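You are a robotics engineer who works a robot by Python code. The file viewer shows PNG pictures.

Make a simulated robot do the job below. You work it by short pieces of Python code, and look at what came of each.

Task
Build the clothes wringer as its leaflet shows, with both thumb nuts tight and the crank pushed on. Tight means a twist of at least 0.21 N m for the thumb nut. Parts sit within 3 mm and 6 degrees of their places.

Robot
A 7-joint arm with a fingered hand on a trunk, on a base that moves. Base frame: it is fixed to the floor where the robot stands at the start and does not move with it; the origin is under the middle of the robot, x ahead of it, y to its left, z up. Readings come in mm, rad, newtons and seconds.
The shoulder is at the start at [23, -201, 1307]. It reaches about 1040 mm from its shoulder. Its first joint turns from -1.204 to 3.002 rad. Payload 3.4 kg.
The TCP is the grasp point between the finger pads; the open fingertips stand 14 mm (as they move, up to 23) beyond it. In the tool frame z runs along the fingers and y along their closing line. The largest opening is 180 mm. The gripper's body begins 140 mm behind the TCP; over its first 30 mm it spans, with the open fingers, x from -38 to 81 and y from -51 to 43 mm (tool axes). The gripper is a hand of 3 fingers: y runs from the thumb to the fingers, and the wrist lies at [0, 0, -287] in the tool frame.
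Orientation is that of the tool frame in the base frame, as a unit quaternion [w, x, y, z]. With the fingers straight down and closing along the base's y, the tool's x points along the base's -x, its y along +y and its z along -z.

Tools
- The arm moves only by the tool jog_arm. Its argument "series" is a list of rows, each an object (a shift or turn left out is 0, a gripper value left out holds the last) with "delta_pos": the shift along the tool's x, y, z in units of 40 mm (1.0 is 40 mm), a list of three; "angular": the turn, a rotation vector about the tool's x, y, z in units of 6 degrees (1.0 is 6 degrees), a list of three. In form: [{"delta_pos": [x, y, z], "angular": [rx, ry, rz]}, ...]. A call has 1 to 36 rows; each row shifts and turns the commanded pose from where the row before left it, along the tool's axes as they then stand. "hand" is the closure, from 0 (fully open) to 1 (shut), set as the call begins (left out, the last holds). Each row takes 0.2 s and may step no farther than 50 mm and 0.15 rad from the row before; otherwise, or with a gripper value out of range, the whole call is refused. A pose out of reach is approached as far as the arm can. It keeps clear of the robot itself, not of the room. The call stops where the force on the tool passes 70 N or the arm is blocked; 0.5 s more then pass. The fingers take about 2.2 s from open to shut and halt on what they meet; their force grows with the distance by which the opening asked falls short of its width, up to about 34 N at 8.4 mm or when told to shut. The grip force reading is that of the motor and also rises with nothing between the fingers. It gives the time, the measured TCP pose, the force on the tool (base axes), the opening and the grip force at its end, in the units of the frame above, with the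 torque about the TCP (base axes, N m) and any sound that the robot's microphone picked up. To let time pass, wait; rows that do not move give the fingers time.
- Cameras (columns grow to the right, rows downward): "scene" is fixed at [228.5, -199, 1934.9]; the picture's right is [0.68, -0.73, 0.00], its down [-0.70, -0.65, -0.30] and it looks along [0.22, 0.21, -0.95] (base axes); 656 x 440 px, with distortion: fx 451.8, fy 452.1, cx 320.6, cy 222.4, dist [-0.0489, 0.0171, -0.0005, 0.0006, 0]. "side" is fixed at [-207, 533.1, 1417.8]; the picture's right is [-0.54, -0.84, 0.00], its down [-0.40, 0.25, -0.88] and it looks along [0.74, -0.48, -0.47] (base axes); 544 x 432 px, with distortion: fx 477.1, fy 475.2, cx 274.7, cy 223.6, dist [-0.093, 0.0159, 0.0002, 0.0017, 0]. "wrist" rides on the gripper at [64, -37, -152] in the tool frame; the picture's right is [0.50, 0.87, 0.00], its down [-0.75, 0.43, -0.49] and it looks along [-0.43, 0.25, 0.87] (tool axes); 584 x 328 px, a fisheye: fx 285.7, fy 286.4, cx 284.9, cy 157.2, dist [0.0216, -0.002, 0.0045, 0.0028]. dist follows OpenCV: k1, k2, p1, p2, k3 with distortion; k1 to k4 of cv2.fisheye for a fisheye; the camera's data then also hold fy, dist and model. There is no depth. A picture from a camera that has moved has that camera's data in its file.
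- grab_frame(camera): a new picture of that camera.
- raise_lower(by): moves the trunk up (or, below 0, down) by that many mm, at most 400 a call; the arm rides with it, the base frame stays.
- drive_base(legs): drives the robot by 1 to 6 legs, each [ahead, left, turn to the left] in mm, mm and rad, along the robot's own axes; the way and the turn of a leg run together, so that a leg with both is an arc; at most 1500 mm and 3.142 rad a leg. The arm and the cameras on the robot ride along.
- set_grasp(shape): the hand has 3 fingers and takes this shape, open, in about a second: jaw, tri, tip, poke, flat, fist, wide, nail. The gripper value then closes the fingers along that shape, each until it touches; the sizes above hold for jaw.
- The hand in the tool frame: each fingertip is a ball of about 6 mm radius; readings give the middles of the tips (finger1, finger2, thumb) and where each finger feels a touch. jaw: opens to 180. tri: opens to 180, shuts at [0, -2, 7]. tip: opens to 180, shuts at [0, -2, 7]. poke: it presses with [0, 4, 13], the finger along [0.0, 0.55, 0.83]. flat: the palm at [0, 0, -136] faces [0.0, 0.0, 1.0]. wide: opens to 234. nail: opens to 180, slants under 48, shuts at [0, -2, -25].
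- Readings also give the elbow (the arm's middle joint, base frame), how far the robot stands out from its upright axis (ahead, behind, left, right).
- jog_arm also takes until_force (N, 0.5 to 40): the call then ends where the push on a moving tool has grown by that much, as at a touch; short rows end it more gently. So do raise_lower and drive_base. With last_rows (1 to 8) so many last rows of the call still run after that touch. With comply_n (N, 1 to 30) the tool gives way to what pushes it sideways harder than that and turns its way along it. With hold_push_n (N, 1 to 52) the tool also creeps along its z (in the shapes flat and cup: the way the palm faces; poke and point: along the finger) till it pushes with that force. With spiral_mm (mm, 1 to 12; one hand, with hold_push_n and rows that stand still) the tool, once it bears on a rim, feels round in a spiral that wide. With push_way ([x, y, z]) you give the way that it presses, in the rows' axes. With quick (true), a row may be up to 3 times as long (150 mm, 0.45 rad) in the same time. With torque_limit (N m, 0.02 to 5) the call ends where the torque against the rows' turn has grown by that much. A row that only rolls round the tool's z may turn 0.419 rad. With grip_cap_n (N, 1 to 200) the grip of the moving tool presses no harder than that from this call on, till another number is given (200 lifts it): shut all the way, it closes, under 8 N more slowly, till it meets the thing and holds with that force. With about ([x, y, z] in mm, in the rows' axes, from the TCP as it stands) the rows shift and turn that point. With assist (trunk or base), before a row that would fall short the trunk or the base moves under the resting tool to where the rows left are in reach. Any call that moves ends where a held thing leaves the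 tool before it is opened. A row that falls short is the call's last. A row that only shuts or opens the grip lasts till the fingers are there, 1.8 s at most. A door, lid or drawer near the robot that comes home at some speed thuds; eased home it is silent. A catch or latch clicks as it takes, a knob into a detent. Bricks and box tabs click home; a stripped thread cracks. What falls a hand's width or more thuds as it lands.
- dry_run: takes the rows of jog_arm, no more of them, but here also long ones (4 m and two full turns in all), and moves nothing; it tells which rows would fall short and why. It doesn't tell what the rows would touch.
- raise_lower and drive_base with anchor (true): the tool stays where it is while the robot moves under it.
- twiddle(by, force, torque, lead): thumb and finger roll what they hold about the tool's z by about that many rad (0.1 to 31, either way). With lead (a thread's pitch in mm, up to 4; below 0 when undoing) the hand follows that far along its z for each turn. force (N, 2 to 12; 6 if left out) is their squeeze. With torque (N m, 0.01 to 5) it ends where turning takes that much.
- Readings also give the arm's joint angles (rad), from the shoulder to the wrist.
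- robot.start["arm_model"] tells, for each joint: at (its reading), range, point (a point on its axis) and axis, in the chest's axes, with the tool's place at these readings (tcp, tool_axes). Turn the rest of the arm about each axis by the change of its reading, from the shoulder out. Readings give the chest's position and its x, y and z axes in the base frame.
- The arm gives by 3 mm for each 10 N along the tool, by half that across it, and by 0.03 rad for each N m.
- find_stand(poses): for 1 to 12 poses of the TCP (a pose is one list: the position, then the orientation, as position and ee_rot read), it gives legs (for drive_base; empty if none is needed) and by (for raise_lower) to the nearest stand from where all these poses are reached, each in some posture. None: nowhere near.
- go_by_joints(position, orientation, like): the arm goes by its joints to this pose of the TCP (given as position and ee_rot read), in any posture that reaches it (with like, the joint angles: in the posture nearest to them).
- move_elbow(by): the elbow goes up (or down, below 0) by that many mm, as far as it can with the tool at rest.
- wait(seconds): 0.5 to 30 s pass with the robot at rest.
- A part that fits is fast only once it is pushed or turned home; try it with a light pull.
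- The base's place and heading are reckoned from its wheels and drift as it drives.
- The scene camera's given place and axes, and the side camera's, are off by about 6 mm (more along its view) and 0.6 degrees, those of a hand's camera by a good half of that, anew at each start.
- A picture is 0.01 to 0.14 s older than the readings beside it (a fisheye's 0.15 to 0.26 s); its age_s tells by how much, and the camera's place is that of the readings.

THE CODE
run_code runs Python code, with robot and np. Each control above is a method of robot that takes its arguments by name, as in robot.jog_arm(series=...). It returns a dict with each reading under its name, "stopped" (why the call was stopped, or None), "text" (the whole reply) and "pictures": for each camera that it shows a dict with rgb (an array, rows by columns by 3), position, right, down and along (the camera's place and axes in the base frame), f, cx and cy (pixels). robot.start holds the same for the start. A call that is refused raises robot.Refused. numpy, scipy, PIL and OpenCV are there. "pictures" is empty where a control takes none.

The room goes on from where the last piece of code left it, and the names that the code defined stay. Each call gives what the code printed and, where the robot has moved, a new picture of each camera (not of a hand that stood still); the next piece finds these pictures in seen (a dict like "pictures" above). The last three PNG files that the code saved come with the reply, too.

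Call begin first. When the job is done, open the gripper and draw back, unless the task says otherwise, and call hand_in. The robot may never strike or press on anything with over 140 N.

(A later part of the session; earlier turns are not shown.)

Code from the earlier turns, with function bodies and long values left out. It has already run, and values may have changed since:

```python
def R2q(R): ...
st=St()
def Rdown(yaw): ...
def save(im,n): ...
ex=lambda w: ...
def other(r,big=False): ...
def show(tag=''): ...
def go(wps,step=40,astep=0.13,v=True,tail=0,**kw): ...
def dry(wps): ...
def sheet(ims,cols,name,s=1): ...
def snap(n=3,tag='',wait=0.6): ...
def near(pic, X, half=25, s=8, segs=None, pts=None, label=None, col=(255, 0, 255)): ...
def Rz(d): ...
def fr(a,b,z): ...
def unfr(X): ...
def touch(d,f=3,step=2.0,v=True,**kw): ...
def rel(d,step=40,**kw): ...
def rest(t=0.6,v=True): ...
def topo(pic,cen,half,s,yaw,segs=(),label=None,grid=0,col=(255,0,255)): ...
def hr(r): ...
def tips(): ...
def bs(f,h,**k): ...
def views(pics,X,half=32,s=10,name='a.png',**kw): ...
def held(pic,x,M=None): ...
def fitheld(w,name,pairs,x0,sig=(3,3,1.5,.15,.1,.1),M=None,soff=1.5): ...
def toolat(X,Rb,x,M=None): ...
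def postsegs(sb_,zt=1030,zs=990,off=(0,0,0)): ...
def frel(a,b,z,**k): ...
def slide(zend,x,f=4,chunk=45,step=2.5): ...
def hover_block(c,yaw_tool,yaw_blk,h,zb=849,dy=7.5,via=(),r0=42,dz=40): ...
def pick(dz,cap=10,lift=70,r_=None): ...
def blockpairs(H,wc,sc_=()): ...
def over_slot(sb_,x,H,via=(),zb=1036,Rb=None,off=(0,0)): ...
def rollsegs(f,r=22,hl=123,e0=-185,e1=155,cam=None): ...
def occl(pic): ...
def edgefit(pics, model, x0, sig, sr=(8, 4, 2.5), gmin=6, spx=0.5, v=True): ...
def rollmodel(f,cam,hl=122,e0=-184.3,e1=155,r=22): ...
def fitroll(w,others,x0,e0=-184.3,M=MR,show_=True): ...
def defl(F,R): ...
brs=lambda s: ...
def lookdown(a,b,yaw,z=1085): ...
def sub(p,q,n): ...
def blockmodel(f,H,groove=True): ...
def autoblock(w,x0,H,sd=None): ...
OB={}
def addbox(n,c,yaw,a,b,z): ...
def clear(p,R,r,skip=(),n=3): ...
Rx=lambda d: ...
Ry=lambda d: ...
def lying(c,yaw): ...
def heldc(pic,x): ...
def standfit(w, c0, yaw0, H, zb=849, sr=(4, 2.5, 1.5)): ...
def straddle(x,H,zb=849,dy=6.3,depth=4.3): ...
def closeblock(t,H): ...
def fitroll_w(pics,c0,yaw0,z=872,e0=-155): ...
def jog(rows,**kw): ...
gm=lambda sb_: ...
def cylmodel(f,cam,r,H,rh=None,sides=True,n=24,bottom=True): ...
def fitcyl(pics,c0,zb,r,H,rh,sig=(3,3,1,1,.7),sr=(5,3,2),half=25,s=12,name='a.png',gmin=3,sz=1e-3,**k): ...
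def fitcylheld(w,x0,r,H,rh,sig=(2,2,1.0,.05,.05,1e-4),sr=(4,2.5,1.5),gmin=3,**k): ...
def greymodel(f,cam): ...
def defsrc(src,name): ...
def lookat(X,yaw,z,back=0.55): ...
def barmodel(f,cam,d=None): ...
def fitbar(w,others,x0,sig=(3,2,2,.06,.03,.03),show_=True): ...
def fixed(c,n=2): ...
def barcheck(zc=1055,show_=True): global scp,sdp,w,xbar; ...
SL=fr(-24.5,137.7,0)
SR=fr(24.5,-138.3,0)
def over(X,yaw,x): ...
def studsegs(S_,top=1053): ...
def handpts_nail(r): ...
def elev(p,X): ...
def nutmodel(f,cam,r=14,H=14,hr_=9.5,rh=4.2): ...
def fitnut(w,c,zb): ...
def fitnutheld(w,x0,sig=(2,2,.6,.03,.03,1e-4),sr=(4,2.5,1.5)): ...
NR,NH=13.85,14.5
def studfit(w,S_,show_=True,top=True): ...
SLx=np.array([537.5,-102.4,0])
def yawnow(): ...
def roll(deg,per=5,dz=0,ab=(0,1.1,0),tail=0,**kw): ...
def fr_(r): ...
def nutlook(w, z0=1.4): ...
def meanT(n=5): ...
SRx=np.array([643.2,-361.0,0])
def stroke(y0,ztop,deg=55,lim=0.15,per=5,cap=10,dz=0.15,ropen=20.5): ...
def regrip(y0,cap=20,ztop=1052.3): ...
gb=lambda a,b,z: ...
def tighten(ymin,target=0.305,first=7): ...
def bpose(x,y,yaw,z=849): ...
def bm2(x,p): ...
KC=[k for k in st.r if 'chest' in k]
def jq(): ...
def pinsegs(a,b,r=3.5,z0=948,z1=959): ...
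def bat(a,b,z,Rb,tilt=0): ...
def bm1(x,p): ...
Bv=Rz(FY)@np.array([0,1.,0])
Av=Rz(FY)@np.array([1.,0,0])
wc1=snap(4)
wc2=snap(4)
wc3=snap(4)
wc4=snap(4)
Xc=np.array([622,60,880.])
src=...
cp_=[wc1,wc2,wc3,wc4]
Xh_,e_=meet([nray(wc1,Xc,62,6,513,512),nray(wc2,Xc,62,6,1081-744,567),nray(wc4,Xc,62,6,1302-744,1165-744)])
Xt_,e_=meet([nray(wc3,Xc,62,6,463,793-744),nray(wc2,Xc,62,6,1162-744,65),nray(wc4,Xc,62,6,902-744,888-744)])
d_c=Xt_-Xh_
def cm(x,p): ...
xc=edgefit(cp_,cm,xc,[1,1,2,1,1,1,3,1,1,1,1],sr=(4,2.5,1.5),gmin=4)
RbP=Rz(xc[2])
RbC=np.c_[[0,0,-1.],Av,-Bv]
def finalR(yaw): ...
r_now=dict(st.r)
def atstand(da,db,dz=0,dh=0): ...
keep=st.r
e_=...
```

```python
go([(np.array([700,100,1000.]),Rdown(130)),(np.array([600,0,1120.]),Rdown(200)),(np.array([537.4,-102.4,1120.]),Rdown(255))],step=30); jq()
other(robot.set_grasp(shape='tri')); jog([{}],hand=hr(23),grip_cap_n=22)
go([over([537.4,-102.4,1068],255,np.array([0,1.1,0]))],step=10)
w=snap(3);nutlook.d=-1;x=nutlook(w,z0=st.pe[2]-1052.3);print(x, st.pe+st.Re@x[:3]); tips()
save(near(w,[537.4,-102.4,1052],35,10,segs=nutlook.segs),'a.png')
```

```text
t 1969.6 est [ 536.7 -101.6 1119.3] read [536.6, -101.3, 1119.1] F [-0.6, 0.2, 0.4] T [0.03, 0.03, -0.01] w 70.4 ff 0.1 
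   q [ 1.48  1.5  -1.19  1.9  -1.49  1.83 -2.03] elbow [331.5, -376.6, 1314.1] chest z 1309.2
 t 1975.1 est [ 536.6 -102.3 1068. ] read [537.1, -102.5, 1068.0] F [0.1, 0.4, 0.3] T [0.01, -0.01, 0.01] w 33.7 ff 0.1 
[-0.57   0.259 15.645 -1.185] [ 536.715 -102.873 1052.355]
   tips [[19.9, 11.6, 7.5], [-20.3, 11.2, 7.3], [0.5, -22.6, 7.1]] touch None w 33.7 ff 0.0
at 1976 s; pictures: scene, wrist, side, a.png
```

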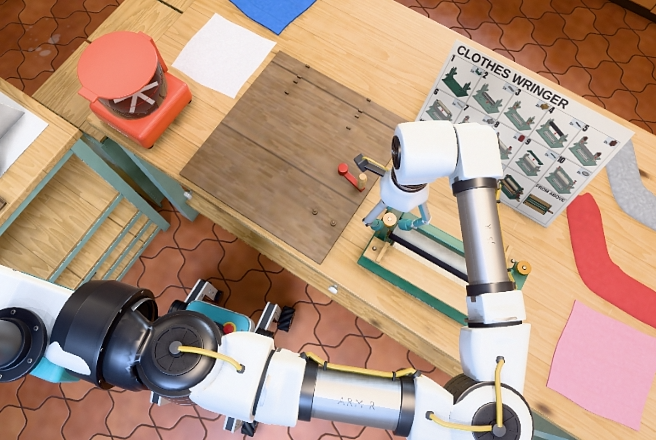

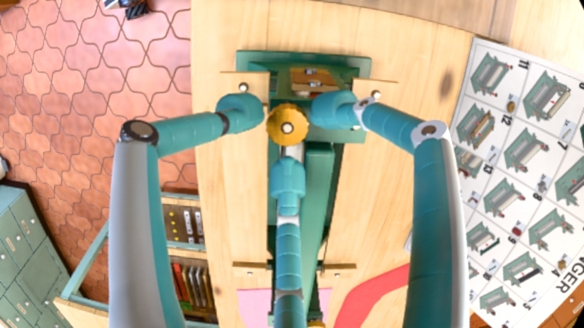

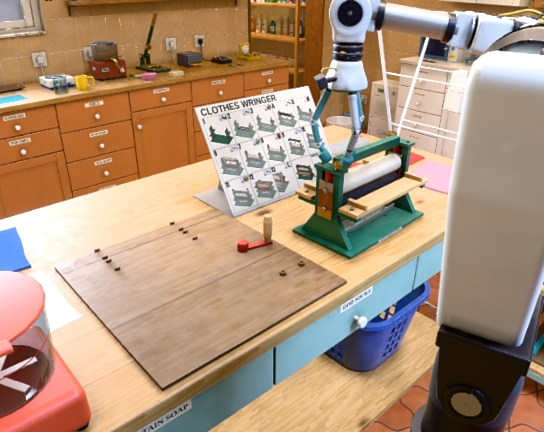

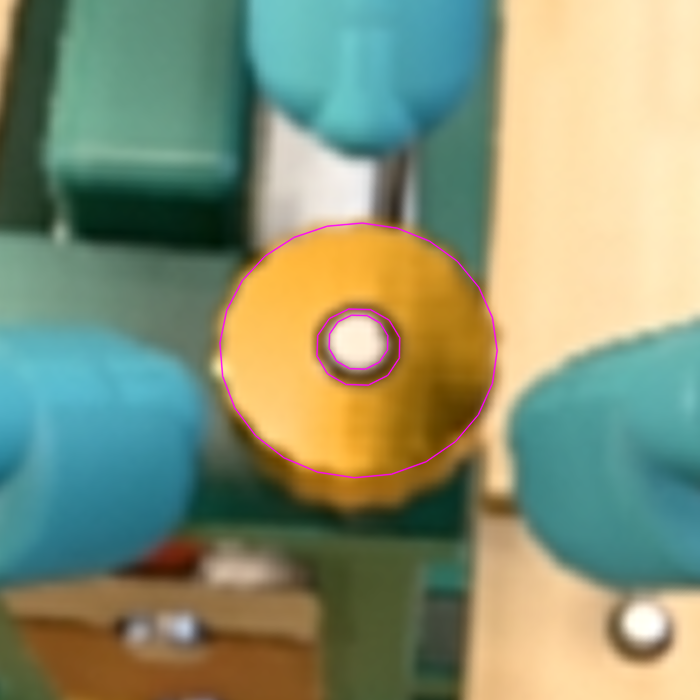

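```python
go([over([536.9,-102.7,1060],255,np.array([0,1.1,0]))],step=3,v=False)
touch([0,0,-5.8],3,1.5)
regrip(255,cap=22)
wA=snap(3)
tighten(207,target=0.285,first=4)
print(meanT(5)); wB=snap(3)
sheet([topo(p_,[536.9,-102.7,1052.3],22,14,0) for p_ in (wA,wB)],2,'a.png')
```

```text
touch t 1977.9 est [ 536.1 -102.6 1054.4] read [536.1, -102.7, 1055.5] F [-0.9, 0.1, 0.4] T [-0.01, 0.02, -0.03] w 33.7 ff 0.0 
nut [-0.27  0.4   1.95 -1.2 ]
nut [-0.02  0.82  2.13 -1.22]
free (array([-0.004,  0.004, -0.008]), array([-0.1,  0.2, -0.2]))
gripped (array([-0.003, -0.017,  0.017]), array([-1.8,  1.5,  0.3]))
   tips [[13.8, 7.9, 6.0], [-14.8, 8.6, 6.7], [-0.2, -15.1, 5.9]] touch [[11.1, 6.6, 6.2], [-13.0, 7.8, 6.8], [-0.9, -11.8, 6.5]] w 23.3 ff 22.4
yaw 251.1 [-0.01 -0.02  0.17] [-1.3  2.6 -0.5] 21.9 None [[14.0, 8.0, 6.0], [-15.0, 10.0, 6.0], [-0.0, -15.0, 6.0]] []
yaw 247.6 [-0.013  0.027  0.08 ] [ 1.9 -5.6  0. ] 22.4 None [[0.0, 14.0, 3.0], [-11.0, 7.0, 6.0], [-1.0, -18.0, 8.0]] []
guard
   tips [[5.7, 15.0, 4.5], [-13.9, 7.7, 5.6], [-0.2, -21.4, 6.3]] touch [[6.9, 10.0, 4.2], None, [0.1, -16.3, 7.3]] w 30.8 ff 0.2
(array([-0.014, -0.01 , -0.016]), array([ 0.6, -0.3,  0.3]))
at 1998 s; pictures: scene, wrist, side, a.png
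```

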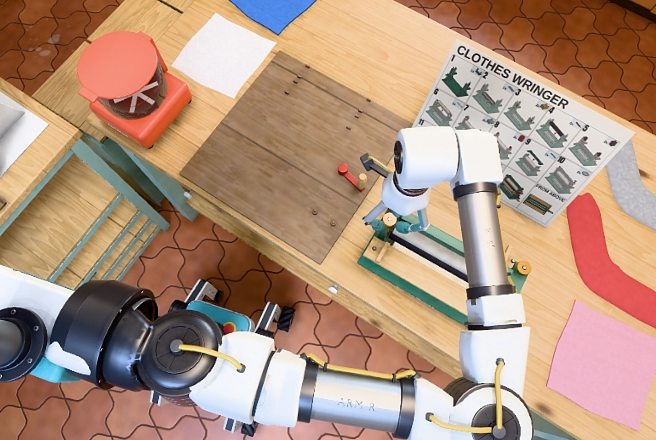

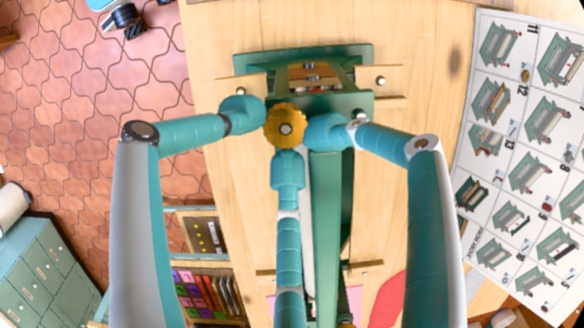

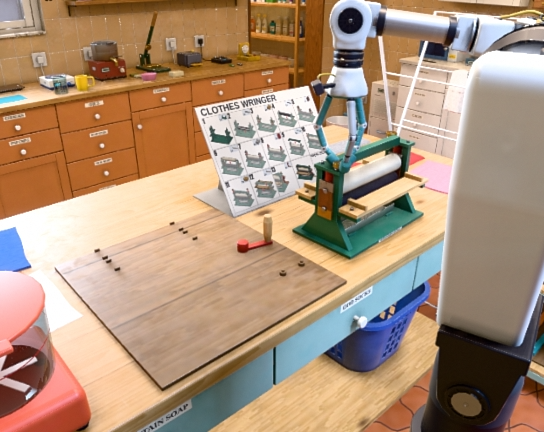

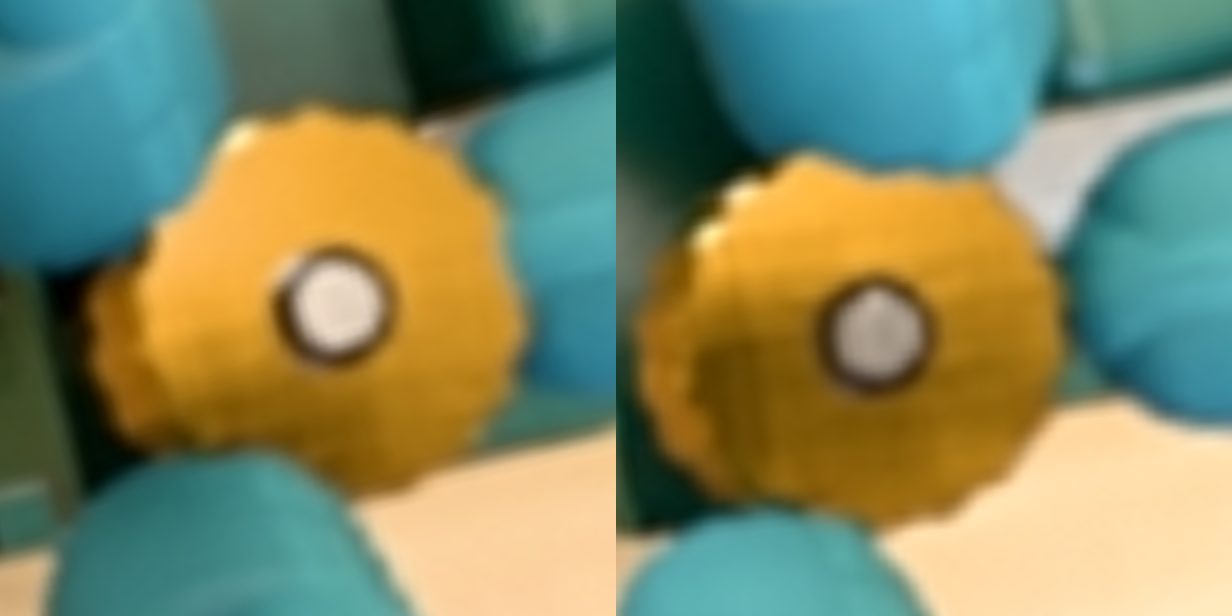

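```python
jog([{}],hand=hr(25)); tips(); show()
roll(-(250-yawnow()),per=3)
for i in range(2):
    w=snap(3,wait=0.5);nutlook.d=-1.2;x=nutlook(w,z0=st.pe[2]-1052.3)
    d=np.array([x[0]+0.1,x[1]-1.1,0]);q=st.pe+st.Re@np.clip(0.8*d,-1.5,1.5);q[2]=1053.3
    go([(q,Rdown(250))],v=False,astep=0.02);print('nut',x.round(2))
tips(); show()
```

```text
tips [[23.0, 13.4, 6.8], [-21.0, 11.6, 7.1], [-0.7, -24.6, 7.7]] touch None w 37.5 ff 0.0
 t 1999.2 est [ 536.7 -103.4 1054.1] read [538.3, -108.1, 1054.4] F [-0.5, 0.0, -0.9] T [0.0, 0.01, 0.02] w 37.5 ff 0.0 
nut [ 0.03  0.72  1.9  -0.9 ]
nut [-0.31  1.47  1.   -0.99]
   tips [[22.6, 13.2, 7.5], [-21.0, 11.6, 7.1], [-0.7, -24.6, 7.7]] touch None w 37.2 ff 0.1
 t 2002.0 est [ 536.8 -103.3 1053.3] read [536.4, -102.8, 1053.6] F [-0.6, -1.0, -0.6] T [-0.03, 0.01, -0.01] w 37.2 ff 0.1
at 2002 s; pictures: scene, wrist, side
```

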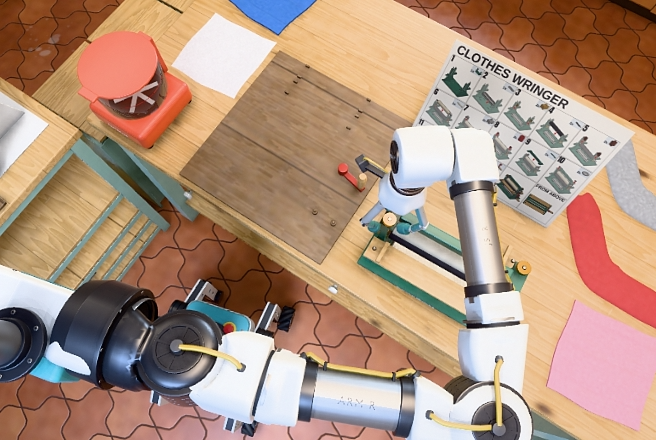

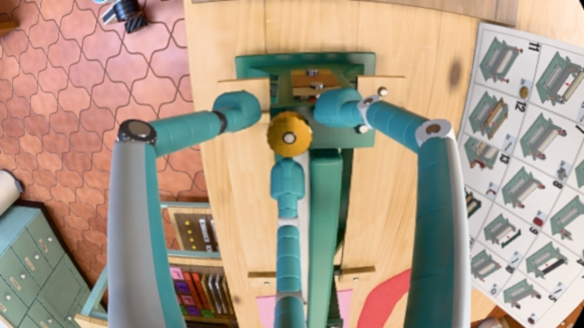

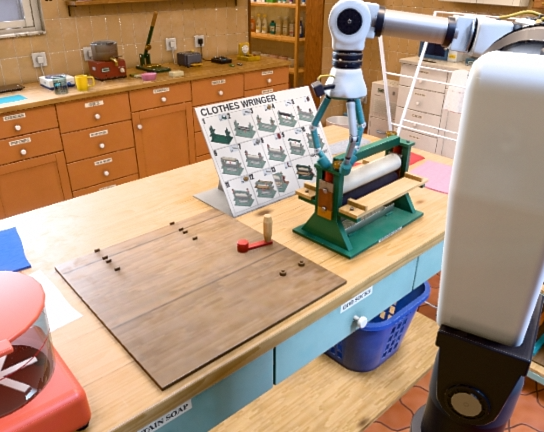

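```python
jog([{}],hand=hr(20.5)); jog([{}],hand=1,grip_cap_n=21); print('gripped',meanT(3)); tips()
wA=snap(3,wait=0.5);Tp=0
for k in range(12):
    r=roll(2.0,per=1.0,torque_limit=0.15);T,F=meanT(2);ft=np.array(st.r['fingertips'])
    an=np.degrees(np.arctan2(ft[:,1],ft[:,0]))
    print('yaw %.1f'%yawnow(),T,F,st.r['finger_force'],r['stopped'],an.round(),ft[:,2])
    if T[2]>0.27: print(meanT(4));break
    if T[2]<Tp-0.07 or np.linalg.norm(F)>6 or an[0]>45 or ft[:,2].min()<4: print('guard');break
    Tp=max(Tp,T[2])
wB=snap(3,wait=0.5)
jog([{}],hand=hr(24)); tips()
sheet([topo(p_,[536.9,-102.7,1052.3],22,14,0) for p_ in (wA,wB)],2,'a.png')
```

```text
gripped (array([-0.017, -0.027,  0.047]), array([-1.8,  2. , -0.2]))
   tips [[15.3, 7.9, 6.6], [-14.8, 10.5, 7.5], [0.7, -14.9, 6.6]] touch [[12.3, 8.4, 6.6], [-12.7, 7.5, 7.3], [-0.1, -10.4, 5.2]] w 22.5 ff 21.1
yaw 248.0 [-0.005 -0.015  0.16 ] [-0.6  2.   0.4] 21.0 None [ 53. 149. -88.] [6.  6.7 5.5]
guard
   tips [[21.4, 12.6, 7.1], [-20.9, 11.8, 7.7], [0.5, -23.7, 6.7]] touch None w 36.9 ff 0.1
at 2010 s; pictures: scene, wrist, side, a.png
```

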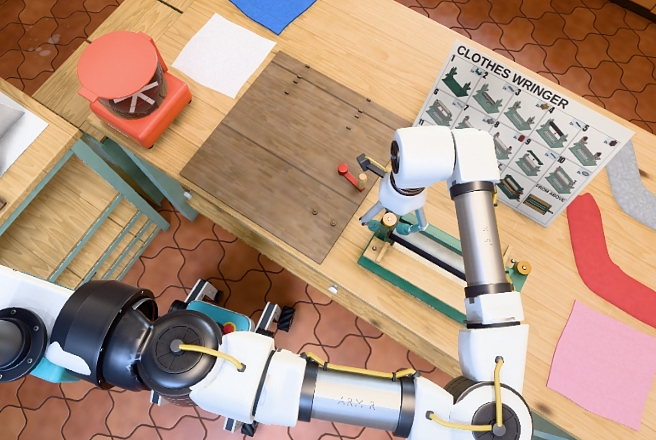

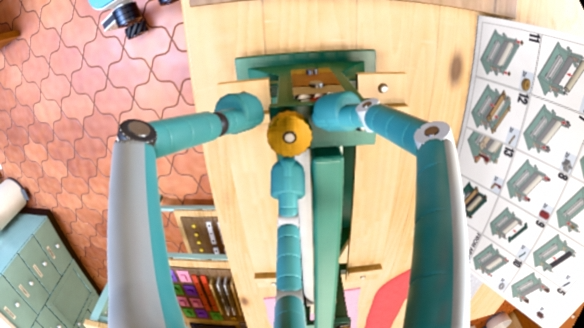

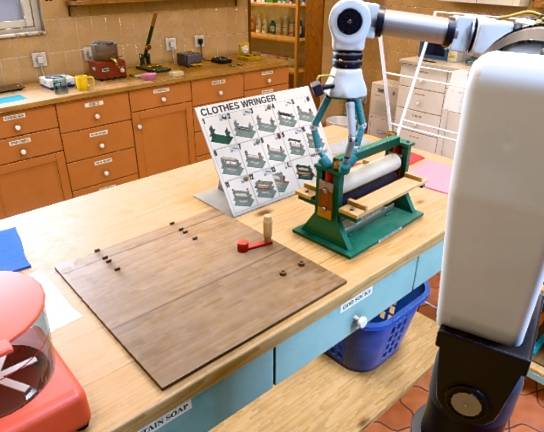

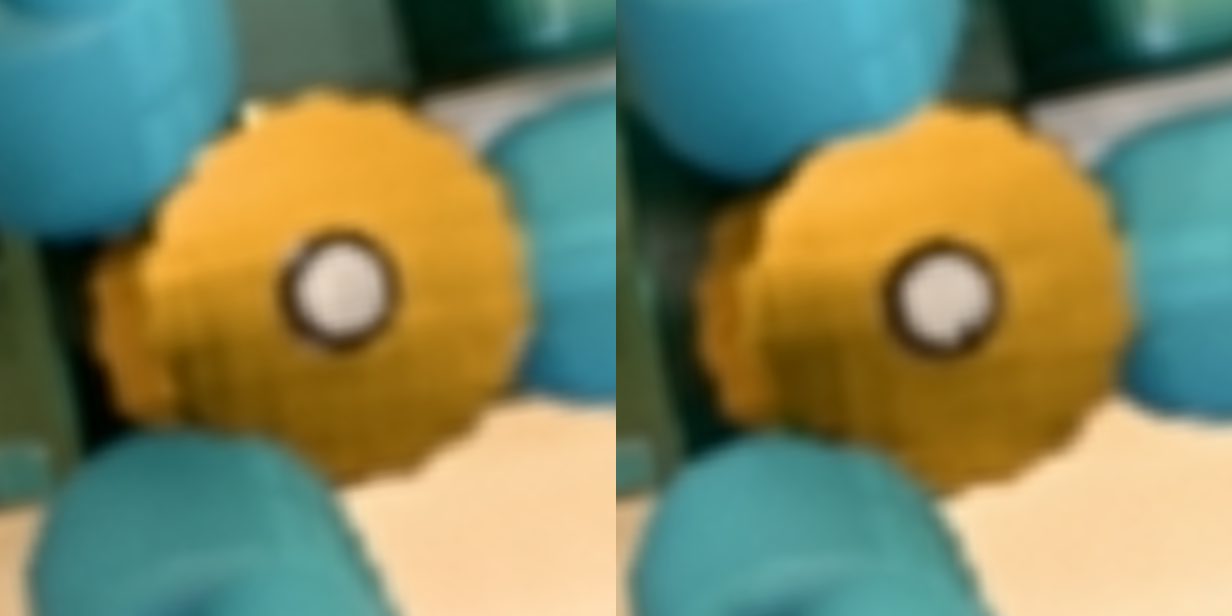

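```python
print(st.r['shape'])
roll(-(240-yawnow()),per=3)
w=snap(3,wait=0.5);nutlook.d=-1.2;x=nutlook(w,z0=st.pe[2]-1052.3);print(x)
q=st.pe+st.Re@np.array([x[0]+0.3,x[1]-1.7,0]);q[2]=1053.3;go([(q,Rdown(240))],v=False,astep=0.02)
jog([{}],hand=hr(20.5)); jog([{}],hand=1,grip_cap_n=28); T,F=meanT(3);print('gripped',T,F,st.Re.T@F); tips()
```

```text
tri
[ 0.304  0.352  0.741 -1.308]
gripped [-0.027 -0.03  -0.1  ] [-3.9 -0.1 -0.3] [-2.037 -3.327  0.301]
   tips [[16.2, 10.0, 7.4], [-15.5, 7.1, 5.9], [0.2, -12.7, 6.4]] touch [[13.5, 7.9, 7.5], [-12.3, 5.9, 5.4], [-1.2, -10.2, 6.2]] w 22.1 ff 28.2
at 2016 s; pictures: scene, wrist, side
```

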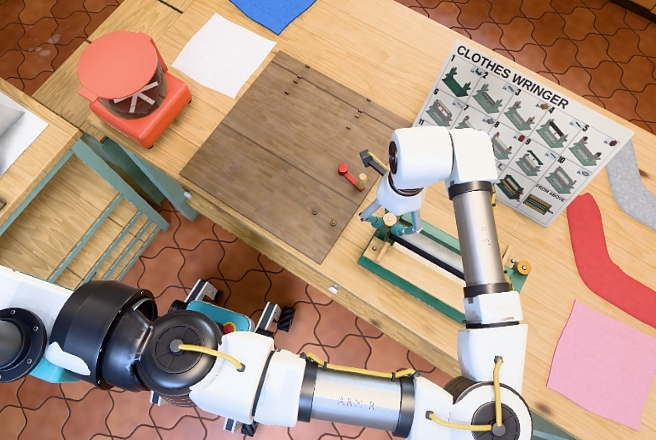

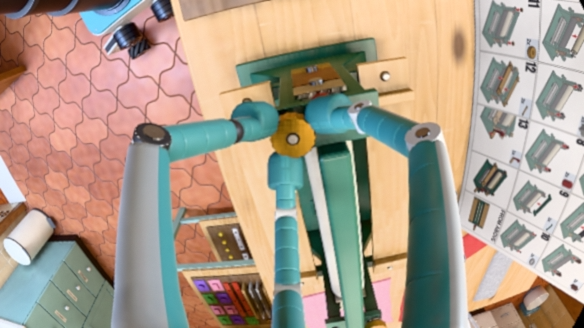

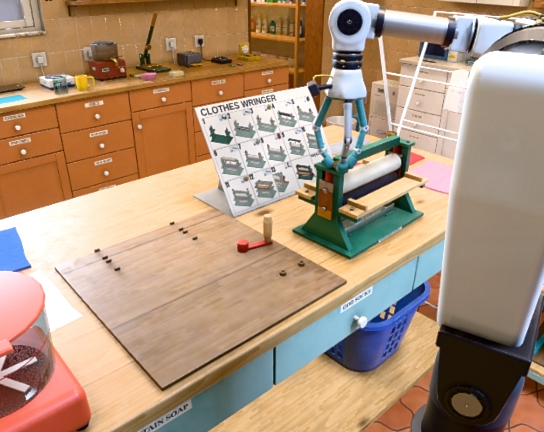

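```python
jog([{'delta_pos':[-0.3/40,-0.5/40,0]}]);T,F=meanT(2);print(T,F)
wA=snap(3,wait=0.5);Tp=-1
for k in range(10):
    r=roll(2.0,per=1.0,torque_limit=0.2);T,F=meanT(2);ft=np.array(st.r['fingertips'])
    an=np.degrees(np.arctan2(ft[:,1],ft[:,0]))
    print('yaw %.1f'%yawnow(),T,F,st.r['finger_force'],r['stopped'],an.round(),ft[:,2],r['wrist_torque'])
    if T[2]>0.265: print(meanT(4));break
    if T[2]<Tp-0.07 or np.linalg.norm(F)>7 or an[0]>60 or ft[:,2].min()<3.5: print('guard');break
    Tp=max(Tp,T[2])
tips();wB=snap(3,wait=0.5)
jog([{}],hand=hr(24)); tips()
sheet([topo(p_,[536.9,-102.7,1052.3],32,10,0) for p_ in (wA,wB)],2,'a.png')
```

```text
[-0.01 -0.03 -0.22] [-4.  -0.8  0.2]
yaw 238.0 [ 0.005 -0.015 -0.26 ] [-3.6 -1.4 -0.2] 28.2 None [ 28. 151. -87.] [6.5 5.5 6.4] [-0.03, -0.02, -0.18]
yaw 236.0 [ 0.01  -0.025 -0.21 ] [-4.4 -0.9  0.3] 27.6 None [ 27. 147. -87.] [6.6 6.  6.4] [-0.01, 0.0, -0.23]
yaw 234.0 [-0.025 -0.02  -0.12 ] [-3.2 -0.8  0.7] 28.0 None [ 28. 147. -87.] [7.7 6.  6.4] [0.03, 0.0, -0.06]
yaw 232.0 [ 0.     0.005 -0.005] [-3.3 -0.2 -0.2] 27.7 None [ 28. 147. -87.] [7.7 6.  6.4] [0.0, 0.02, -0.02]
yaw 230.0 [ 0.025 -0.01   0.04 ] [-3.6 -1.6  0.4] 27.8 None [ 28. 144. -87.] [7.7 6.3 6.4] [-0.03, 0.03, 0.04]
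yaw 228.0 [-0.01   0.025  0.155] [-4.9 -0.7  0.4] 28.3 None [ 28. 145. -87.] [7.7 6.7 6.4] [0.02, 0.01, 0.13]
yaw 226.0 [0.02 0.01 0.19] [-3.6  0.8 -0.4] 28.2 None [ 28. 143. -87.] [7.7 6.2 6.4] [-0.03, -0.02, 0.22]
yaw 224.1 [-0.005 -0.02   0.255] [-4.   0.2  0.2] 27.8 None [ 28. 143. -90.] [7.7 6.2 5.2] [-0.02, -0.01, 0.28]
yaw 222.1 [0.005 0.005 0.305] [-2.6 -0.8  0.1] 28.2 None [ 28. 143. -90.] [7.7 6.2 5.2] [0.02, -0.01, 0.29]
(array([-0.02, -0.01,  0.31]), array([-3.2, -0.8,  0.1]))
   tips [[15.8, 10.1, 7.3], [-14.3, 10.3, 5.6], [0.1, -12.5, 5.2]] touch [[14.0, 8.2, 7.0], [-10.7, 9.1, 6.7], [0.6, -8.8, 6.0]] w 21.4 ff 27.4
   tips [[21.8, 11.8, 7.3], [-21.2, 12.2, 6.8], [-0.1, -23.7, 7.1]] touch None w 37.7 ff 0.1
at 2040 s; pictures: scene, wrist, side, a.png
```

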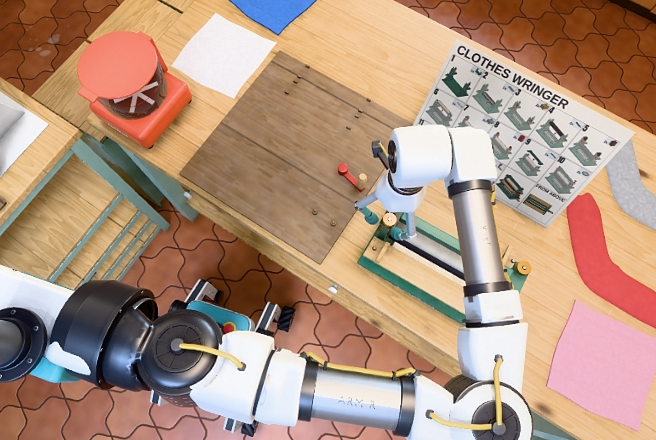

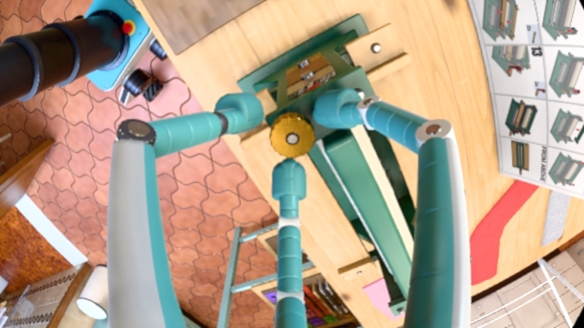

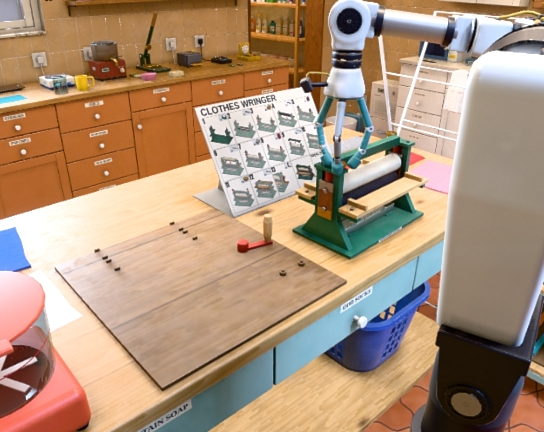

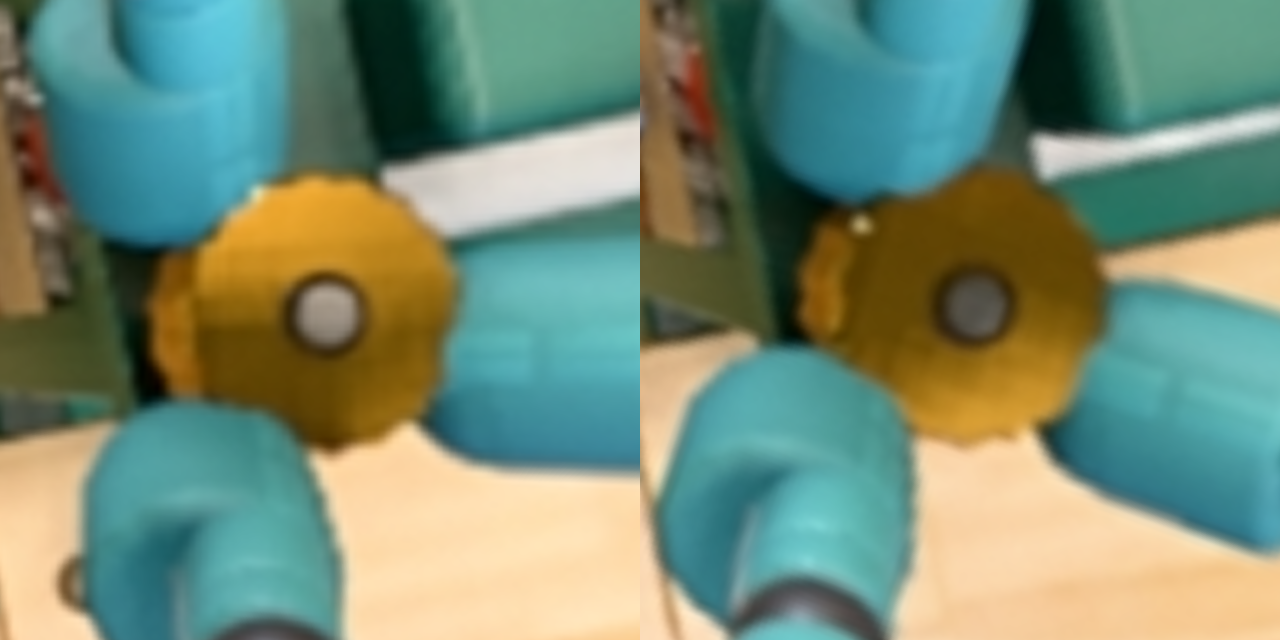

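```python
rel([0,0,25],step=5,until_force=4); rel([0,0,45],step=20)
CY=270+xc[2];print(CY)
DC=xc[3:].copy()
wps=[(np.array([580,30,1110.]),Rdown(190)),over([623.5,92.1,1000],CY,np.array([0,1.1,0])),over([623.5,92.1,900],CY,np.array([0,1.1,0]))]
OB['handle']=(np.array([619.2,28,0]),np.eye(3),np.array([-11.5,-11.5,849]),np.array([11.5,11.5,926.]))
print(dry(wps),clear(*over([623.5,92.1,867],CY,np.array([0,1.1,0])),25))
go(wps[:2],step=30,hand=hr(25)); go(wps[2:],step=15); jq()
w=snap(4)
def cm2(x,p):
    R=Rz(x[2])@Ry(x[4])@Rx(x[5]);o=np.array([x[0],x[1],849+x[3]]);return crankmodel(lambda a,b,z:o+R@np.array([a,b,z],float),p['position'],x[6:])
xc2=edgefit(cp_+[w],cm2,np.r_[xc[:3],0,0,0,xc[3:]],[1,1,2,1,3,1,1,1,1,3,1,2,2,1],sr=(3,2,1.5),gmin=4);print(xc2)
sheet([near(p_,Xc,62,6,segs=cm2(xc2,p_),col=(0,255,255)) for p_ in [w,wc2,wc3,wc4]],2,'a.png')
```

```text
t 2042.0 est [ 534.4 -101.2 1078.2] read [533.4, -101.1, 1078.7] F [-0.1, -0.6, 0.3] T [-0.04, 0.01, -0.01] w 37.3 ff 0.0 
 t 2043.3 est [ 534.4 -101.2 1123.2] read [534.6, -101.2, 1123.4] F [-0.8, 0.5, 0.9] T [-0.01, 0.0, 0.0] w 37.4 ff 0.0 
176.20340987724882
every row is in reach
fingertips at the last pose, as now bent (base frame): [[646.0, 80.0, 894.0], [603.0, 83.0, 894.0], [627.0, 118.0, 894.0]] [(5.0, 'mat', 0), (10.7, 'table', 0), (33.5, 'handle', 8)]
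 t 2045.7 est [ 623.5   93.5 1000.6] read [623.5, 94.0, 1001.4] F [-0.3, 0.2, -0.4] T [-0.01, -0.01, -0.02] w 38.3 ff 0.1 
 t 2047.7 est [624.7  92.9 900.3] read [626.7, 92.3, 900.9] F [0.2, -0.5, 0.2] T [0.0, -0.02, -0.05] w 38.3 ff 0.1 
   q [ 1.21  0.94 -1.33  1.51 -1.79  1.5  -0.51] elbow [455.9, -217.7, 1222.5] chest z 1305.9
n [59, 64, 46, 61, 50] med px 0.3
[623.049  91.919 -93.592   0.716   0.281   0.011  12.762  23.859   7.661   7.601  70.     64.274  74.975   8.274]
at 2048 s; pictures: scene, wrist, side, a.png
```

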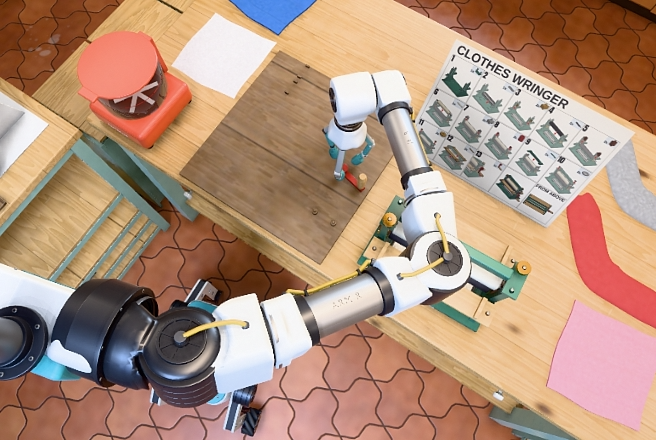

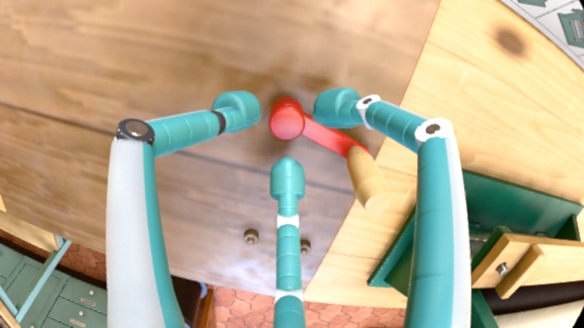

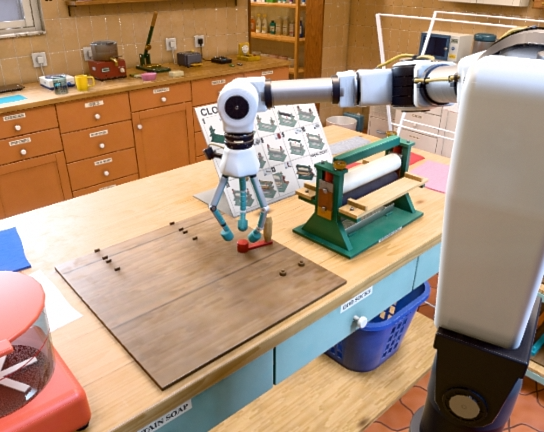

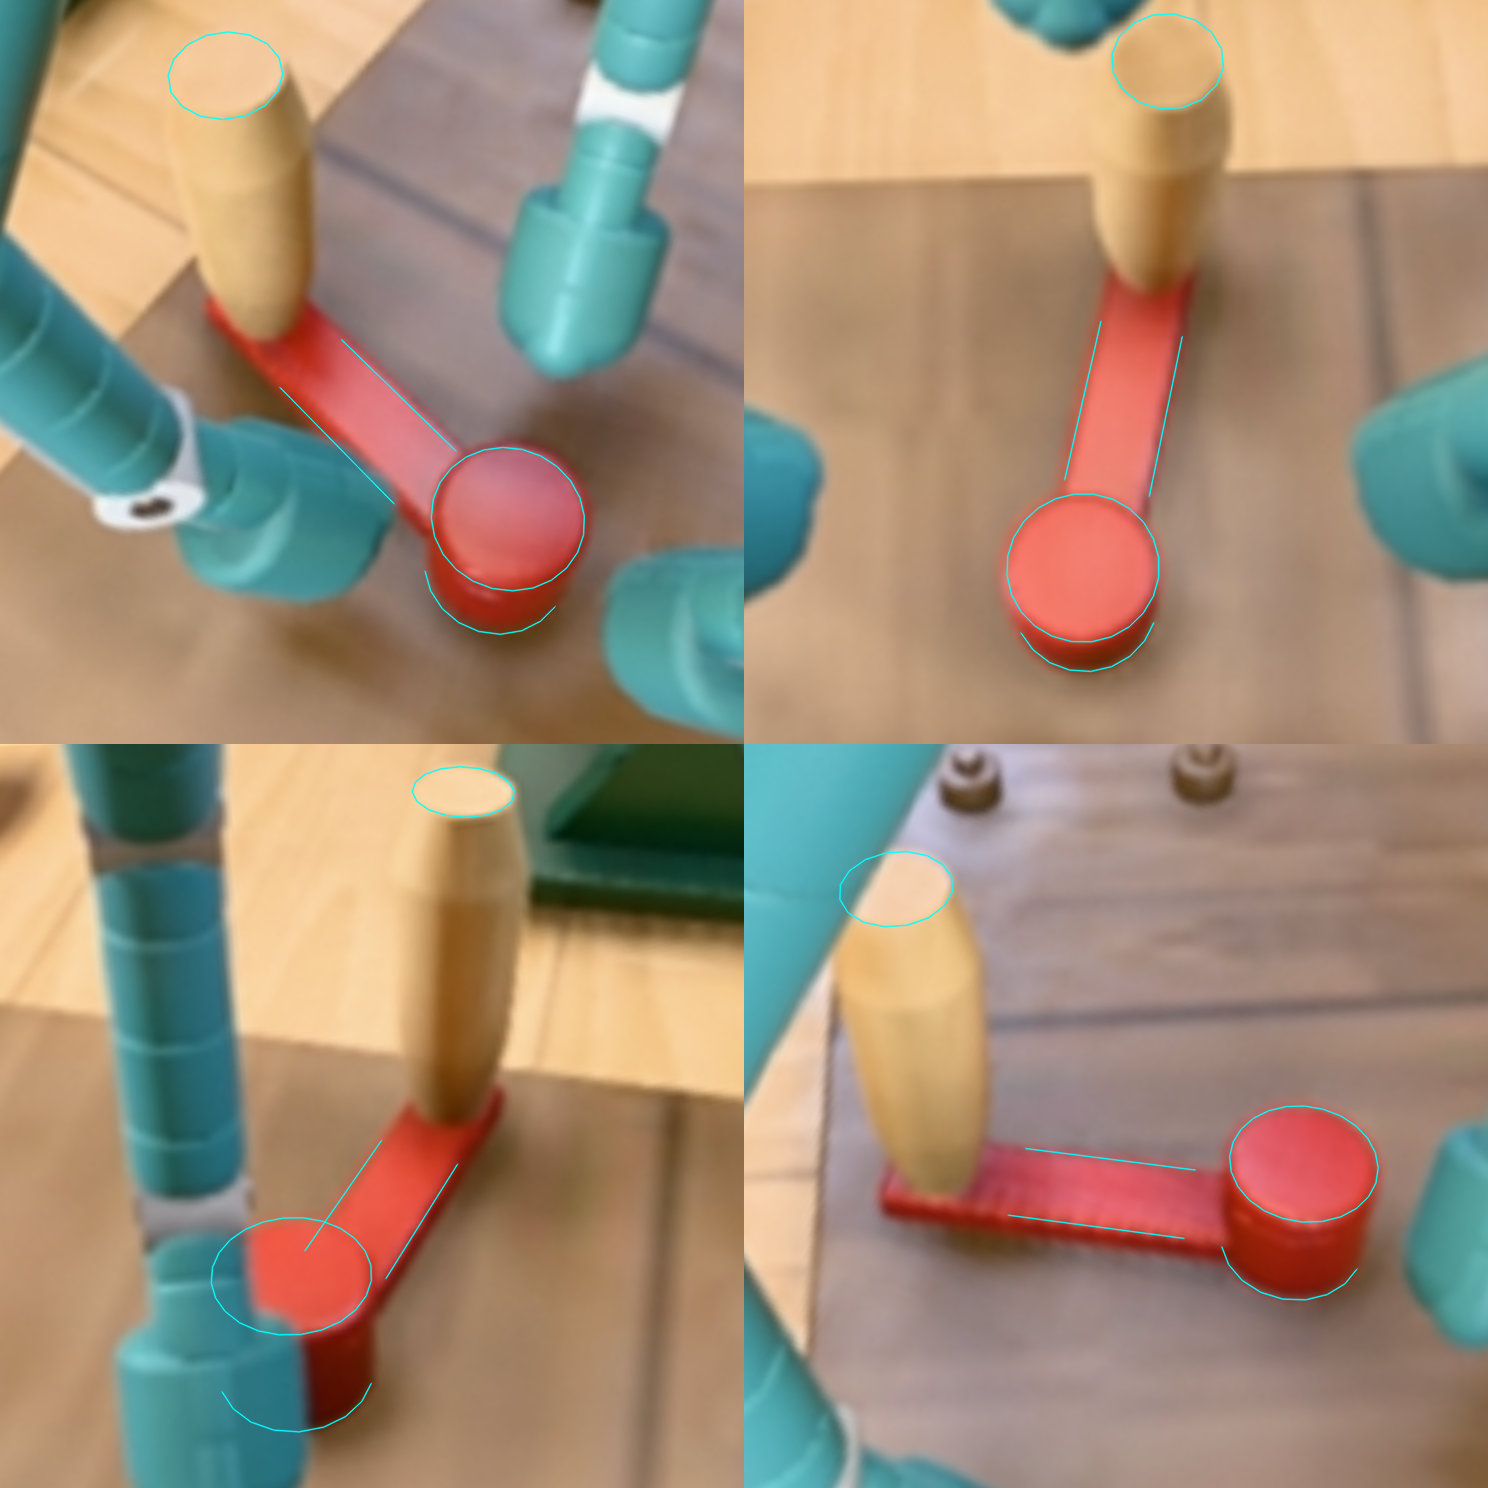

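```python
DC=np.array([12.7,24.0,7.6,7.6,70,64.3,75.2,8.2])
MC=np.array([[0,1,0],[1,0,0],[0,0,-1.]])
src='''
def fitcrank(w,x0,sig=(2,2,.3,.005,.005,.05),sr=(3,2,1.5),name='a.png',bottom=False):
    m=lambda x,p:crankmodel(held(w,x,MC),p['position'],DC,bottom=bottom)
    x=edgefit([w],m,x0,sig,sr=sr,gmin=3,spx=.3);print('t',x[:3].round(2),'deg',np.degrees(x[3:]).round(2))
    if name: save(near(w,held(w,x,MC)(30,0,30),62,8,segs=m(x,w),col=(0,255,255)),name)
    return x
'''
defsrc(src,'fitcrank')
go([over([623.3,92.0,880],CY,np.array([0,1.1,0]))],step=8)
w=snap(3);x=fitcrank(w,[0,1.1,st.pe[2]-849.5,0,0,0],name=None)
q=st.pe+st.Re@np.array([x[0],x[1]-1.1,0]);go([(q,st.Re)],v=False)
touch([0,0,870.3-st.pe[2]],3,1.5)
w=snap(3);x=fitcrank(w,[0,1.1,st.pe[2]-849.5,0,0,0],name=None)
jog([{}],hand=hr(20),grip_cap_n=16); jog([{}],hand=1,grip_cap_n=16); tips(); rest(1); tips()
w=snap(3);xk=fitcrank(w,x)
```

```text
t 2049.4 est [623.6  93.3 880. ] read [624.2, 93.9, 880.1] F [0.0, 0.0, 0.7] T [0.01, -0.02, 0.03] w 38.3 ff 0.1 
n [52] med px 0.24
t [ 0.3   1.53 30.4 ] deg [-0.05  0.07 -0.57]
touch t 2052.1 est [624.1  92.7 870.1] read [624.8, 92.4, 869.3] F [0.0, -0.1, 0.9] T [0.0, 0.01, -0.02] w 38.3 ff 0.1 
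n [50] med px 0.23
t [-0.21  0.48 20.65] deg [-0.02 -0.12  0.25]
   tips [[15.2, 8.8, 6.4], [-12.9, 7.9, 6.1], [-0.5, -15.1, 6.8]] touch [[11.3, 6.7, 6.7], [-10.2, 5.4, 6.8], [0.9, -12.2, 6.0]] w 21.2 ff 11.2
rest t 2055.8 est [624.1  92.7 870.1] read [624.7, 92.5, 869.1] F [0.1, 0.2, 0.2] T [-0.08, -0.01, 0.05] w 21.7 ff 11.2 
    > touch: [[11.2, 7.4, 6.5], [-9.3, 7.8, 6.8], [1.2, -12.2, 6.8]]
   tips [[15.2, 8.8, 6.4], [-13.0, 8.5, 6.9], [-0.5, -15.1, 6.8]] touch [[11.2, 7.4, 6.5], [-9.3, 7.8, 6.8], [1.2, -12.2, 6.8]] w 21.7 ff 11.2
n [42] med px 0.21
t [ 1.06  1.88 20.67] deg [-0.15  0.09  1.25]
at 2056 s; pictures: scene, wrist, side, a.png
```

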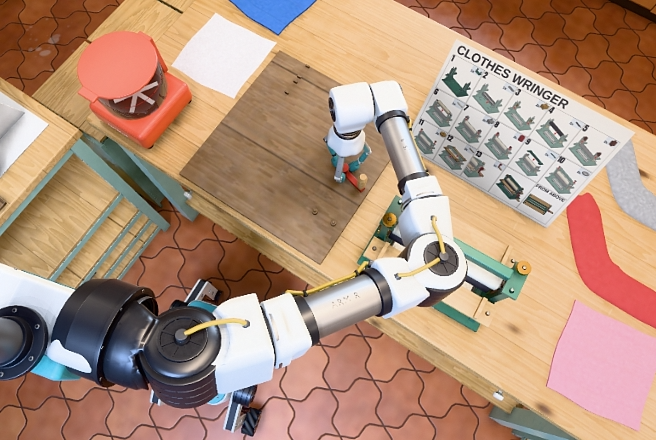

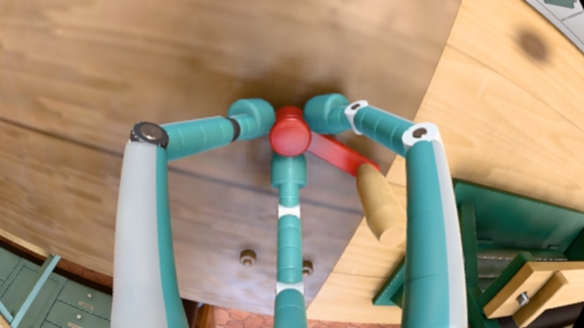

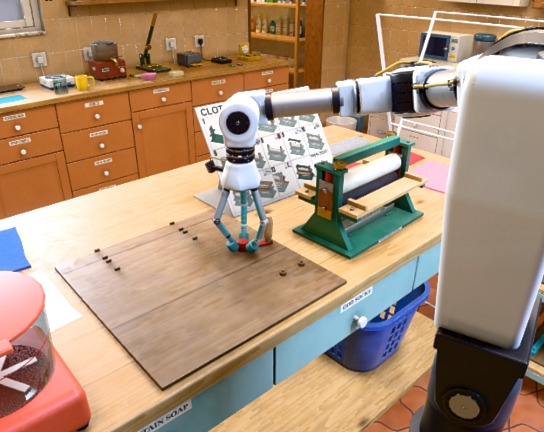

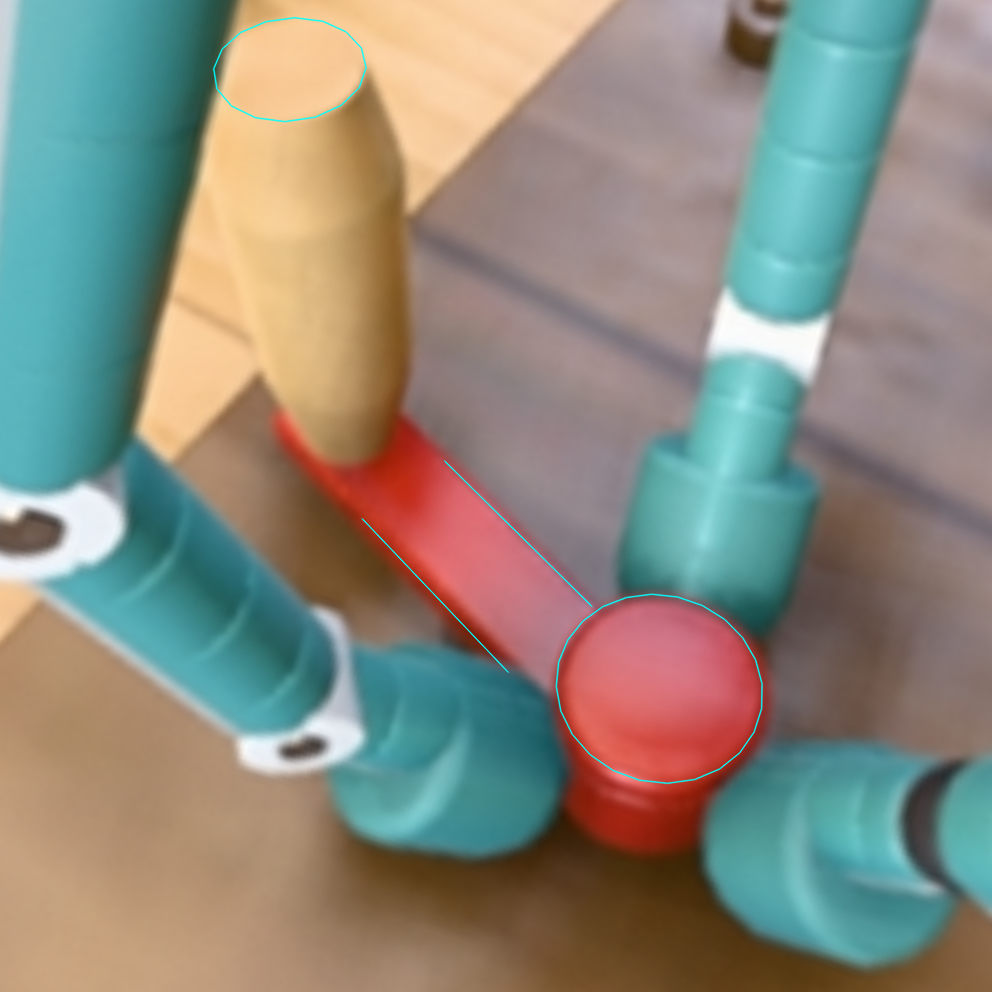

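```python
rel([0,0,15],step=3); tips()
w=snap(3);xk1=fitcrank(w,xk,sig=(1,1,1,.05,.05,.05),name=None)
rest(4);tips()
w=snap(3);xk1=fitcrank(w,xk1,sig=(1,1,1,.05,.05,.05))
print(meanT(4)); print(st.r['text'])
```

```text
t 2058.1 est [624.4  93.  885.2] read [625.5, 93.8, 885.6] F [0.1, 0.1, -1.6] T [0.09, 0.0, 0.04] w 21.0 ff 15.6 
    > touch: [[11.4, 8.4, 6.7], [-9.9, 7.9, 6.5], [1.0, -11.7, 5.6]]
   tips [[13.8, 10.2, 7.4], [-13.2, 9.1, 6.8], [0.9, -14.1, 6.0]] touch [[11.4, 8.4, 6.7], [-9.9, 7.9, 6.5], [1.0, -11.7, 5.6]] w 21.0 ff 15.6
n [33] med px 0.21
t [ 1.17  1.35 20.87] deg [4.01 0.28 3.  ]
rest t 2062.7 est [624.4  93.  885.2] read [625.4, 93.8, 885.5] F [0.3, 0.3, -1.4] T [0.06, 0.0, 0.0] w 20.6 ff 16.0 
    > touch: [[10.9, 9.0, 7.0], [-8.4, 9.9, 7.1], [0.9, -9.8, 7.0]]
   tips [[14.3, 11.6, 6.8], [-11.3, 10.4, 7.0], [-0.1, -14.3, 5.9]] touch [[10.9, 9.0, 7.0], [-8.4, 9.9, 7.1], [0.9, -9.8, 7.0]] w 20.6 ff 16.0
n [40] med px 0.19
t [ 0.69  1.9  20.93] deg [ 5.57 -1.15  3.35]
(array([ 0.068, -0.002,  0.015]), array([-0.2,  0.4, -1.4]))
clock: 2065.3
position: [625.4, 93.8, 885.5]
ee_rot: [-0.003, 0.999, -0.032, 0.002]
contact_force: [0.2, -0.5, -0.5]
mean force: [0.38, 0.11, -1.68]
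wrist_torque: [0.09, -0.01, 0.01]
width: 20.4
finger_force: 15.5
shape: tri
fingertips: [[14.2, 10.6, 6.7], [-11.3, 10.4, 7.0], [-0.1, -14.3, 5.9]]
touch: [[10.5, 8.8, 6.7], [-9.8, 8.5, 7.2], [1.0, -9.5, 6.5]]
joint angles: [1.19, 0.937, -1.33, 1.503, -1.801, 1.471, -0.513]
elbow: [455.1, -221.0, 1218.8]
trunk travel left (down, up): [-415.0, 127.0]
robot x, y, heading: [6.9, 116.4, 0.443]
stands out: [647.0, 286.0, 269.0, 576.0]
chest position: [16.8, 111.9, 1305.8]
chest axes: [[0.903, 0.4295, -0.0146], [-0.4295, 0.9031, 0.0051], [0.0154, 0.0016, 0.9999]]
at 2065 s; pictures: scene, wrist, side, a.png
```

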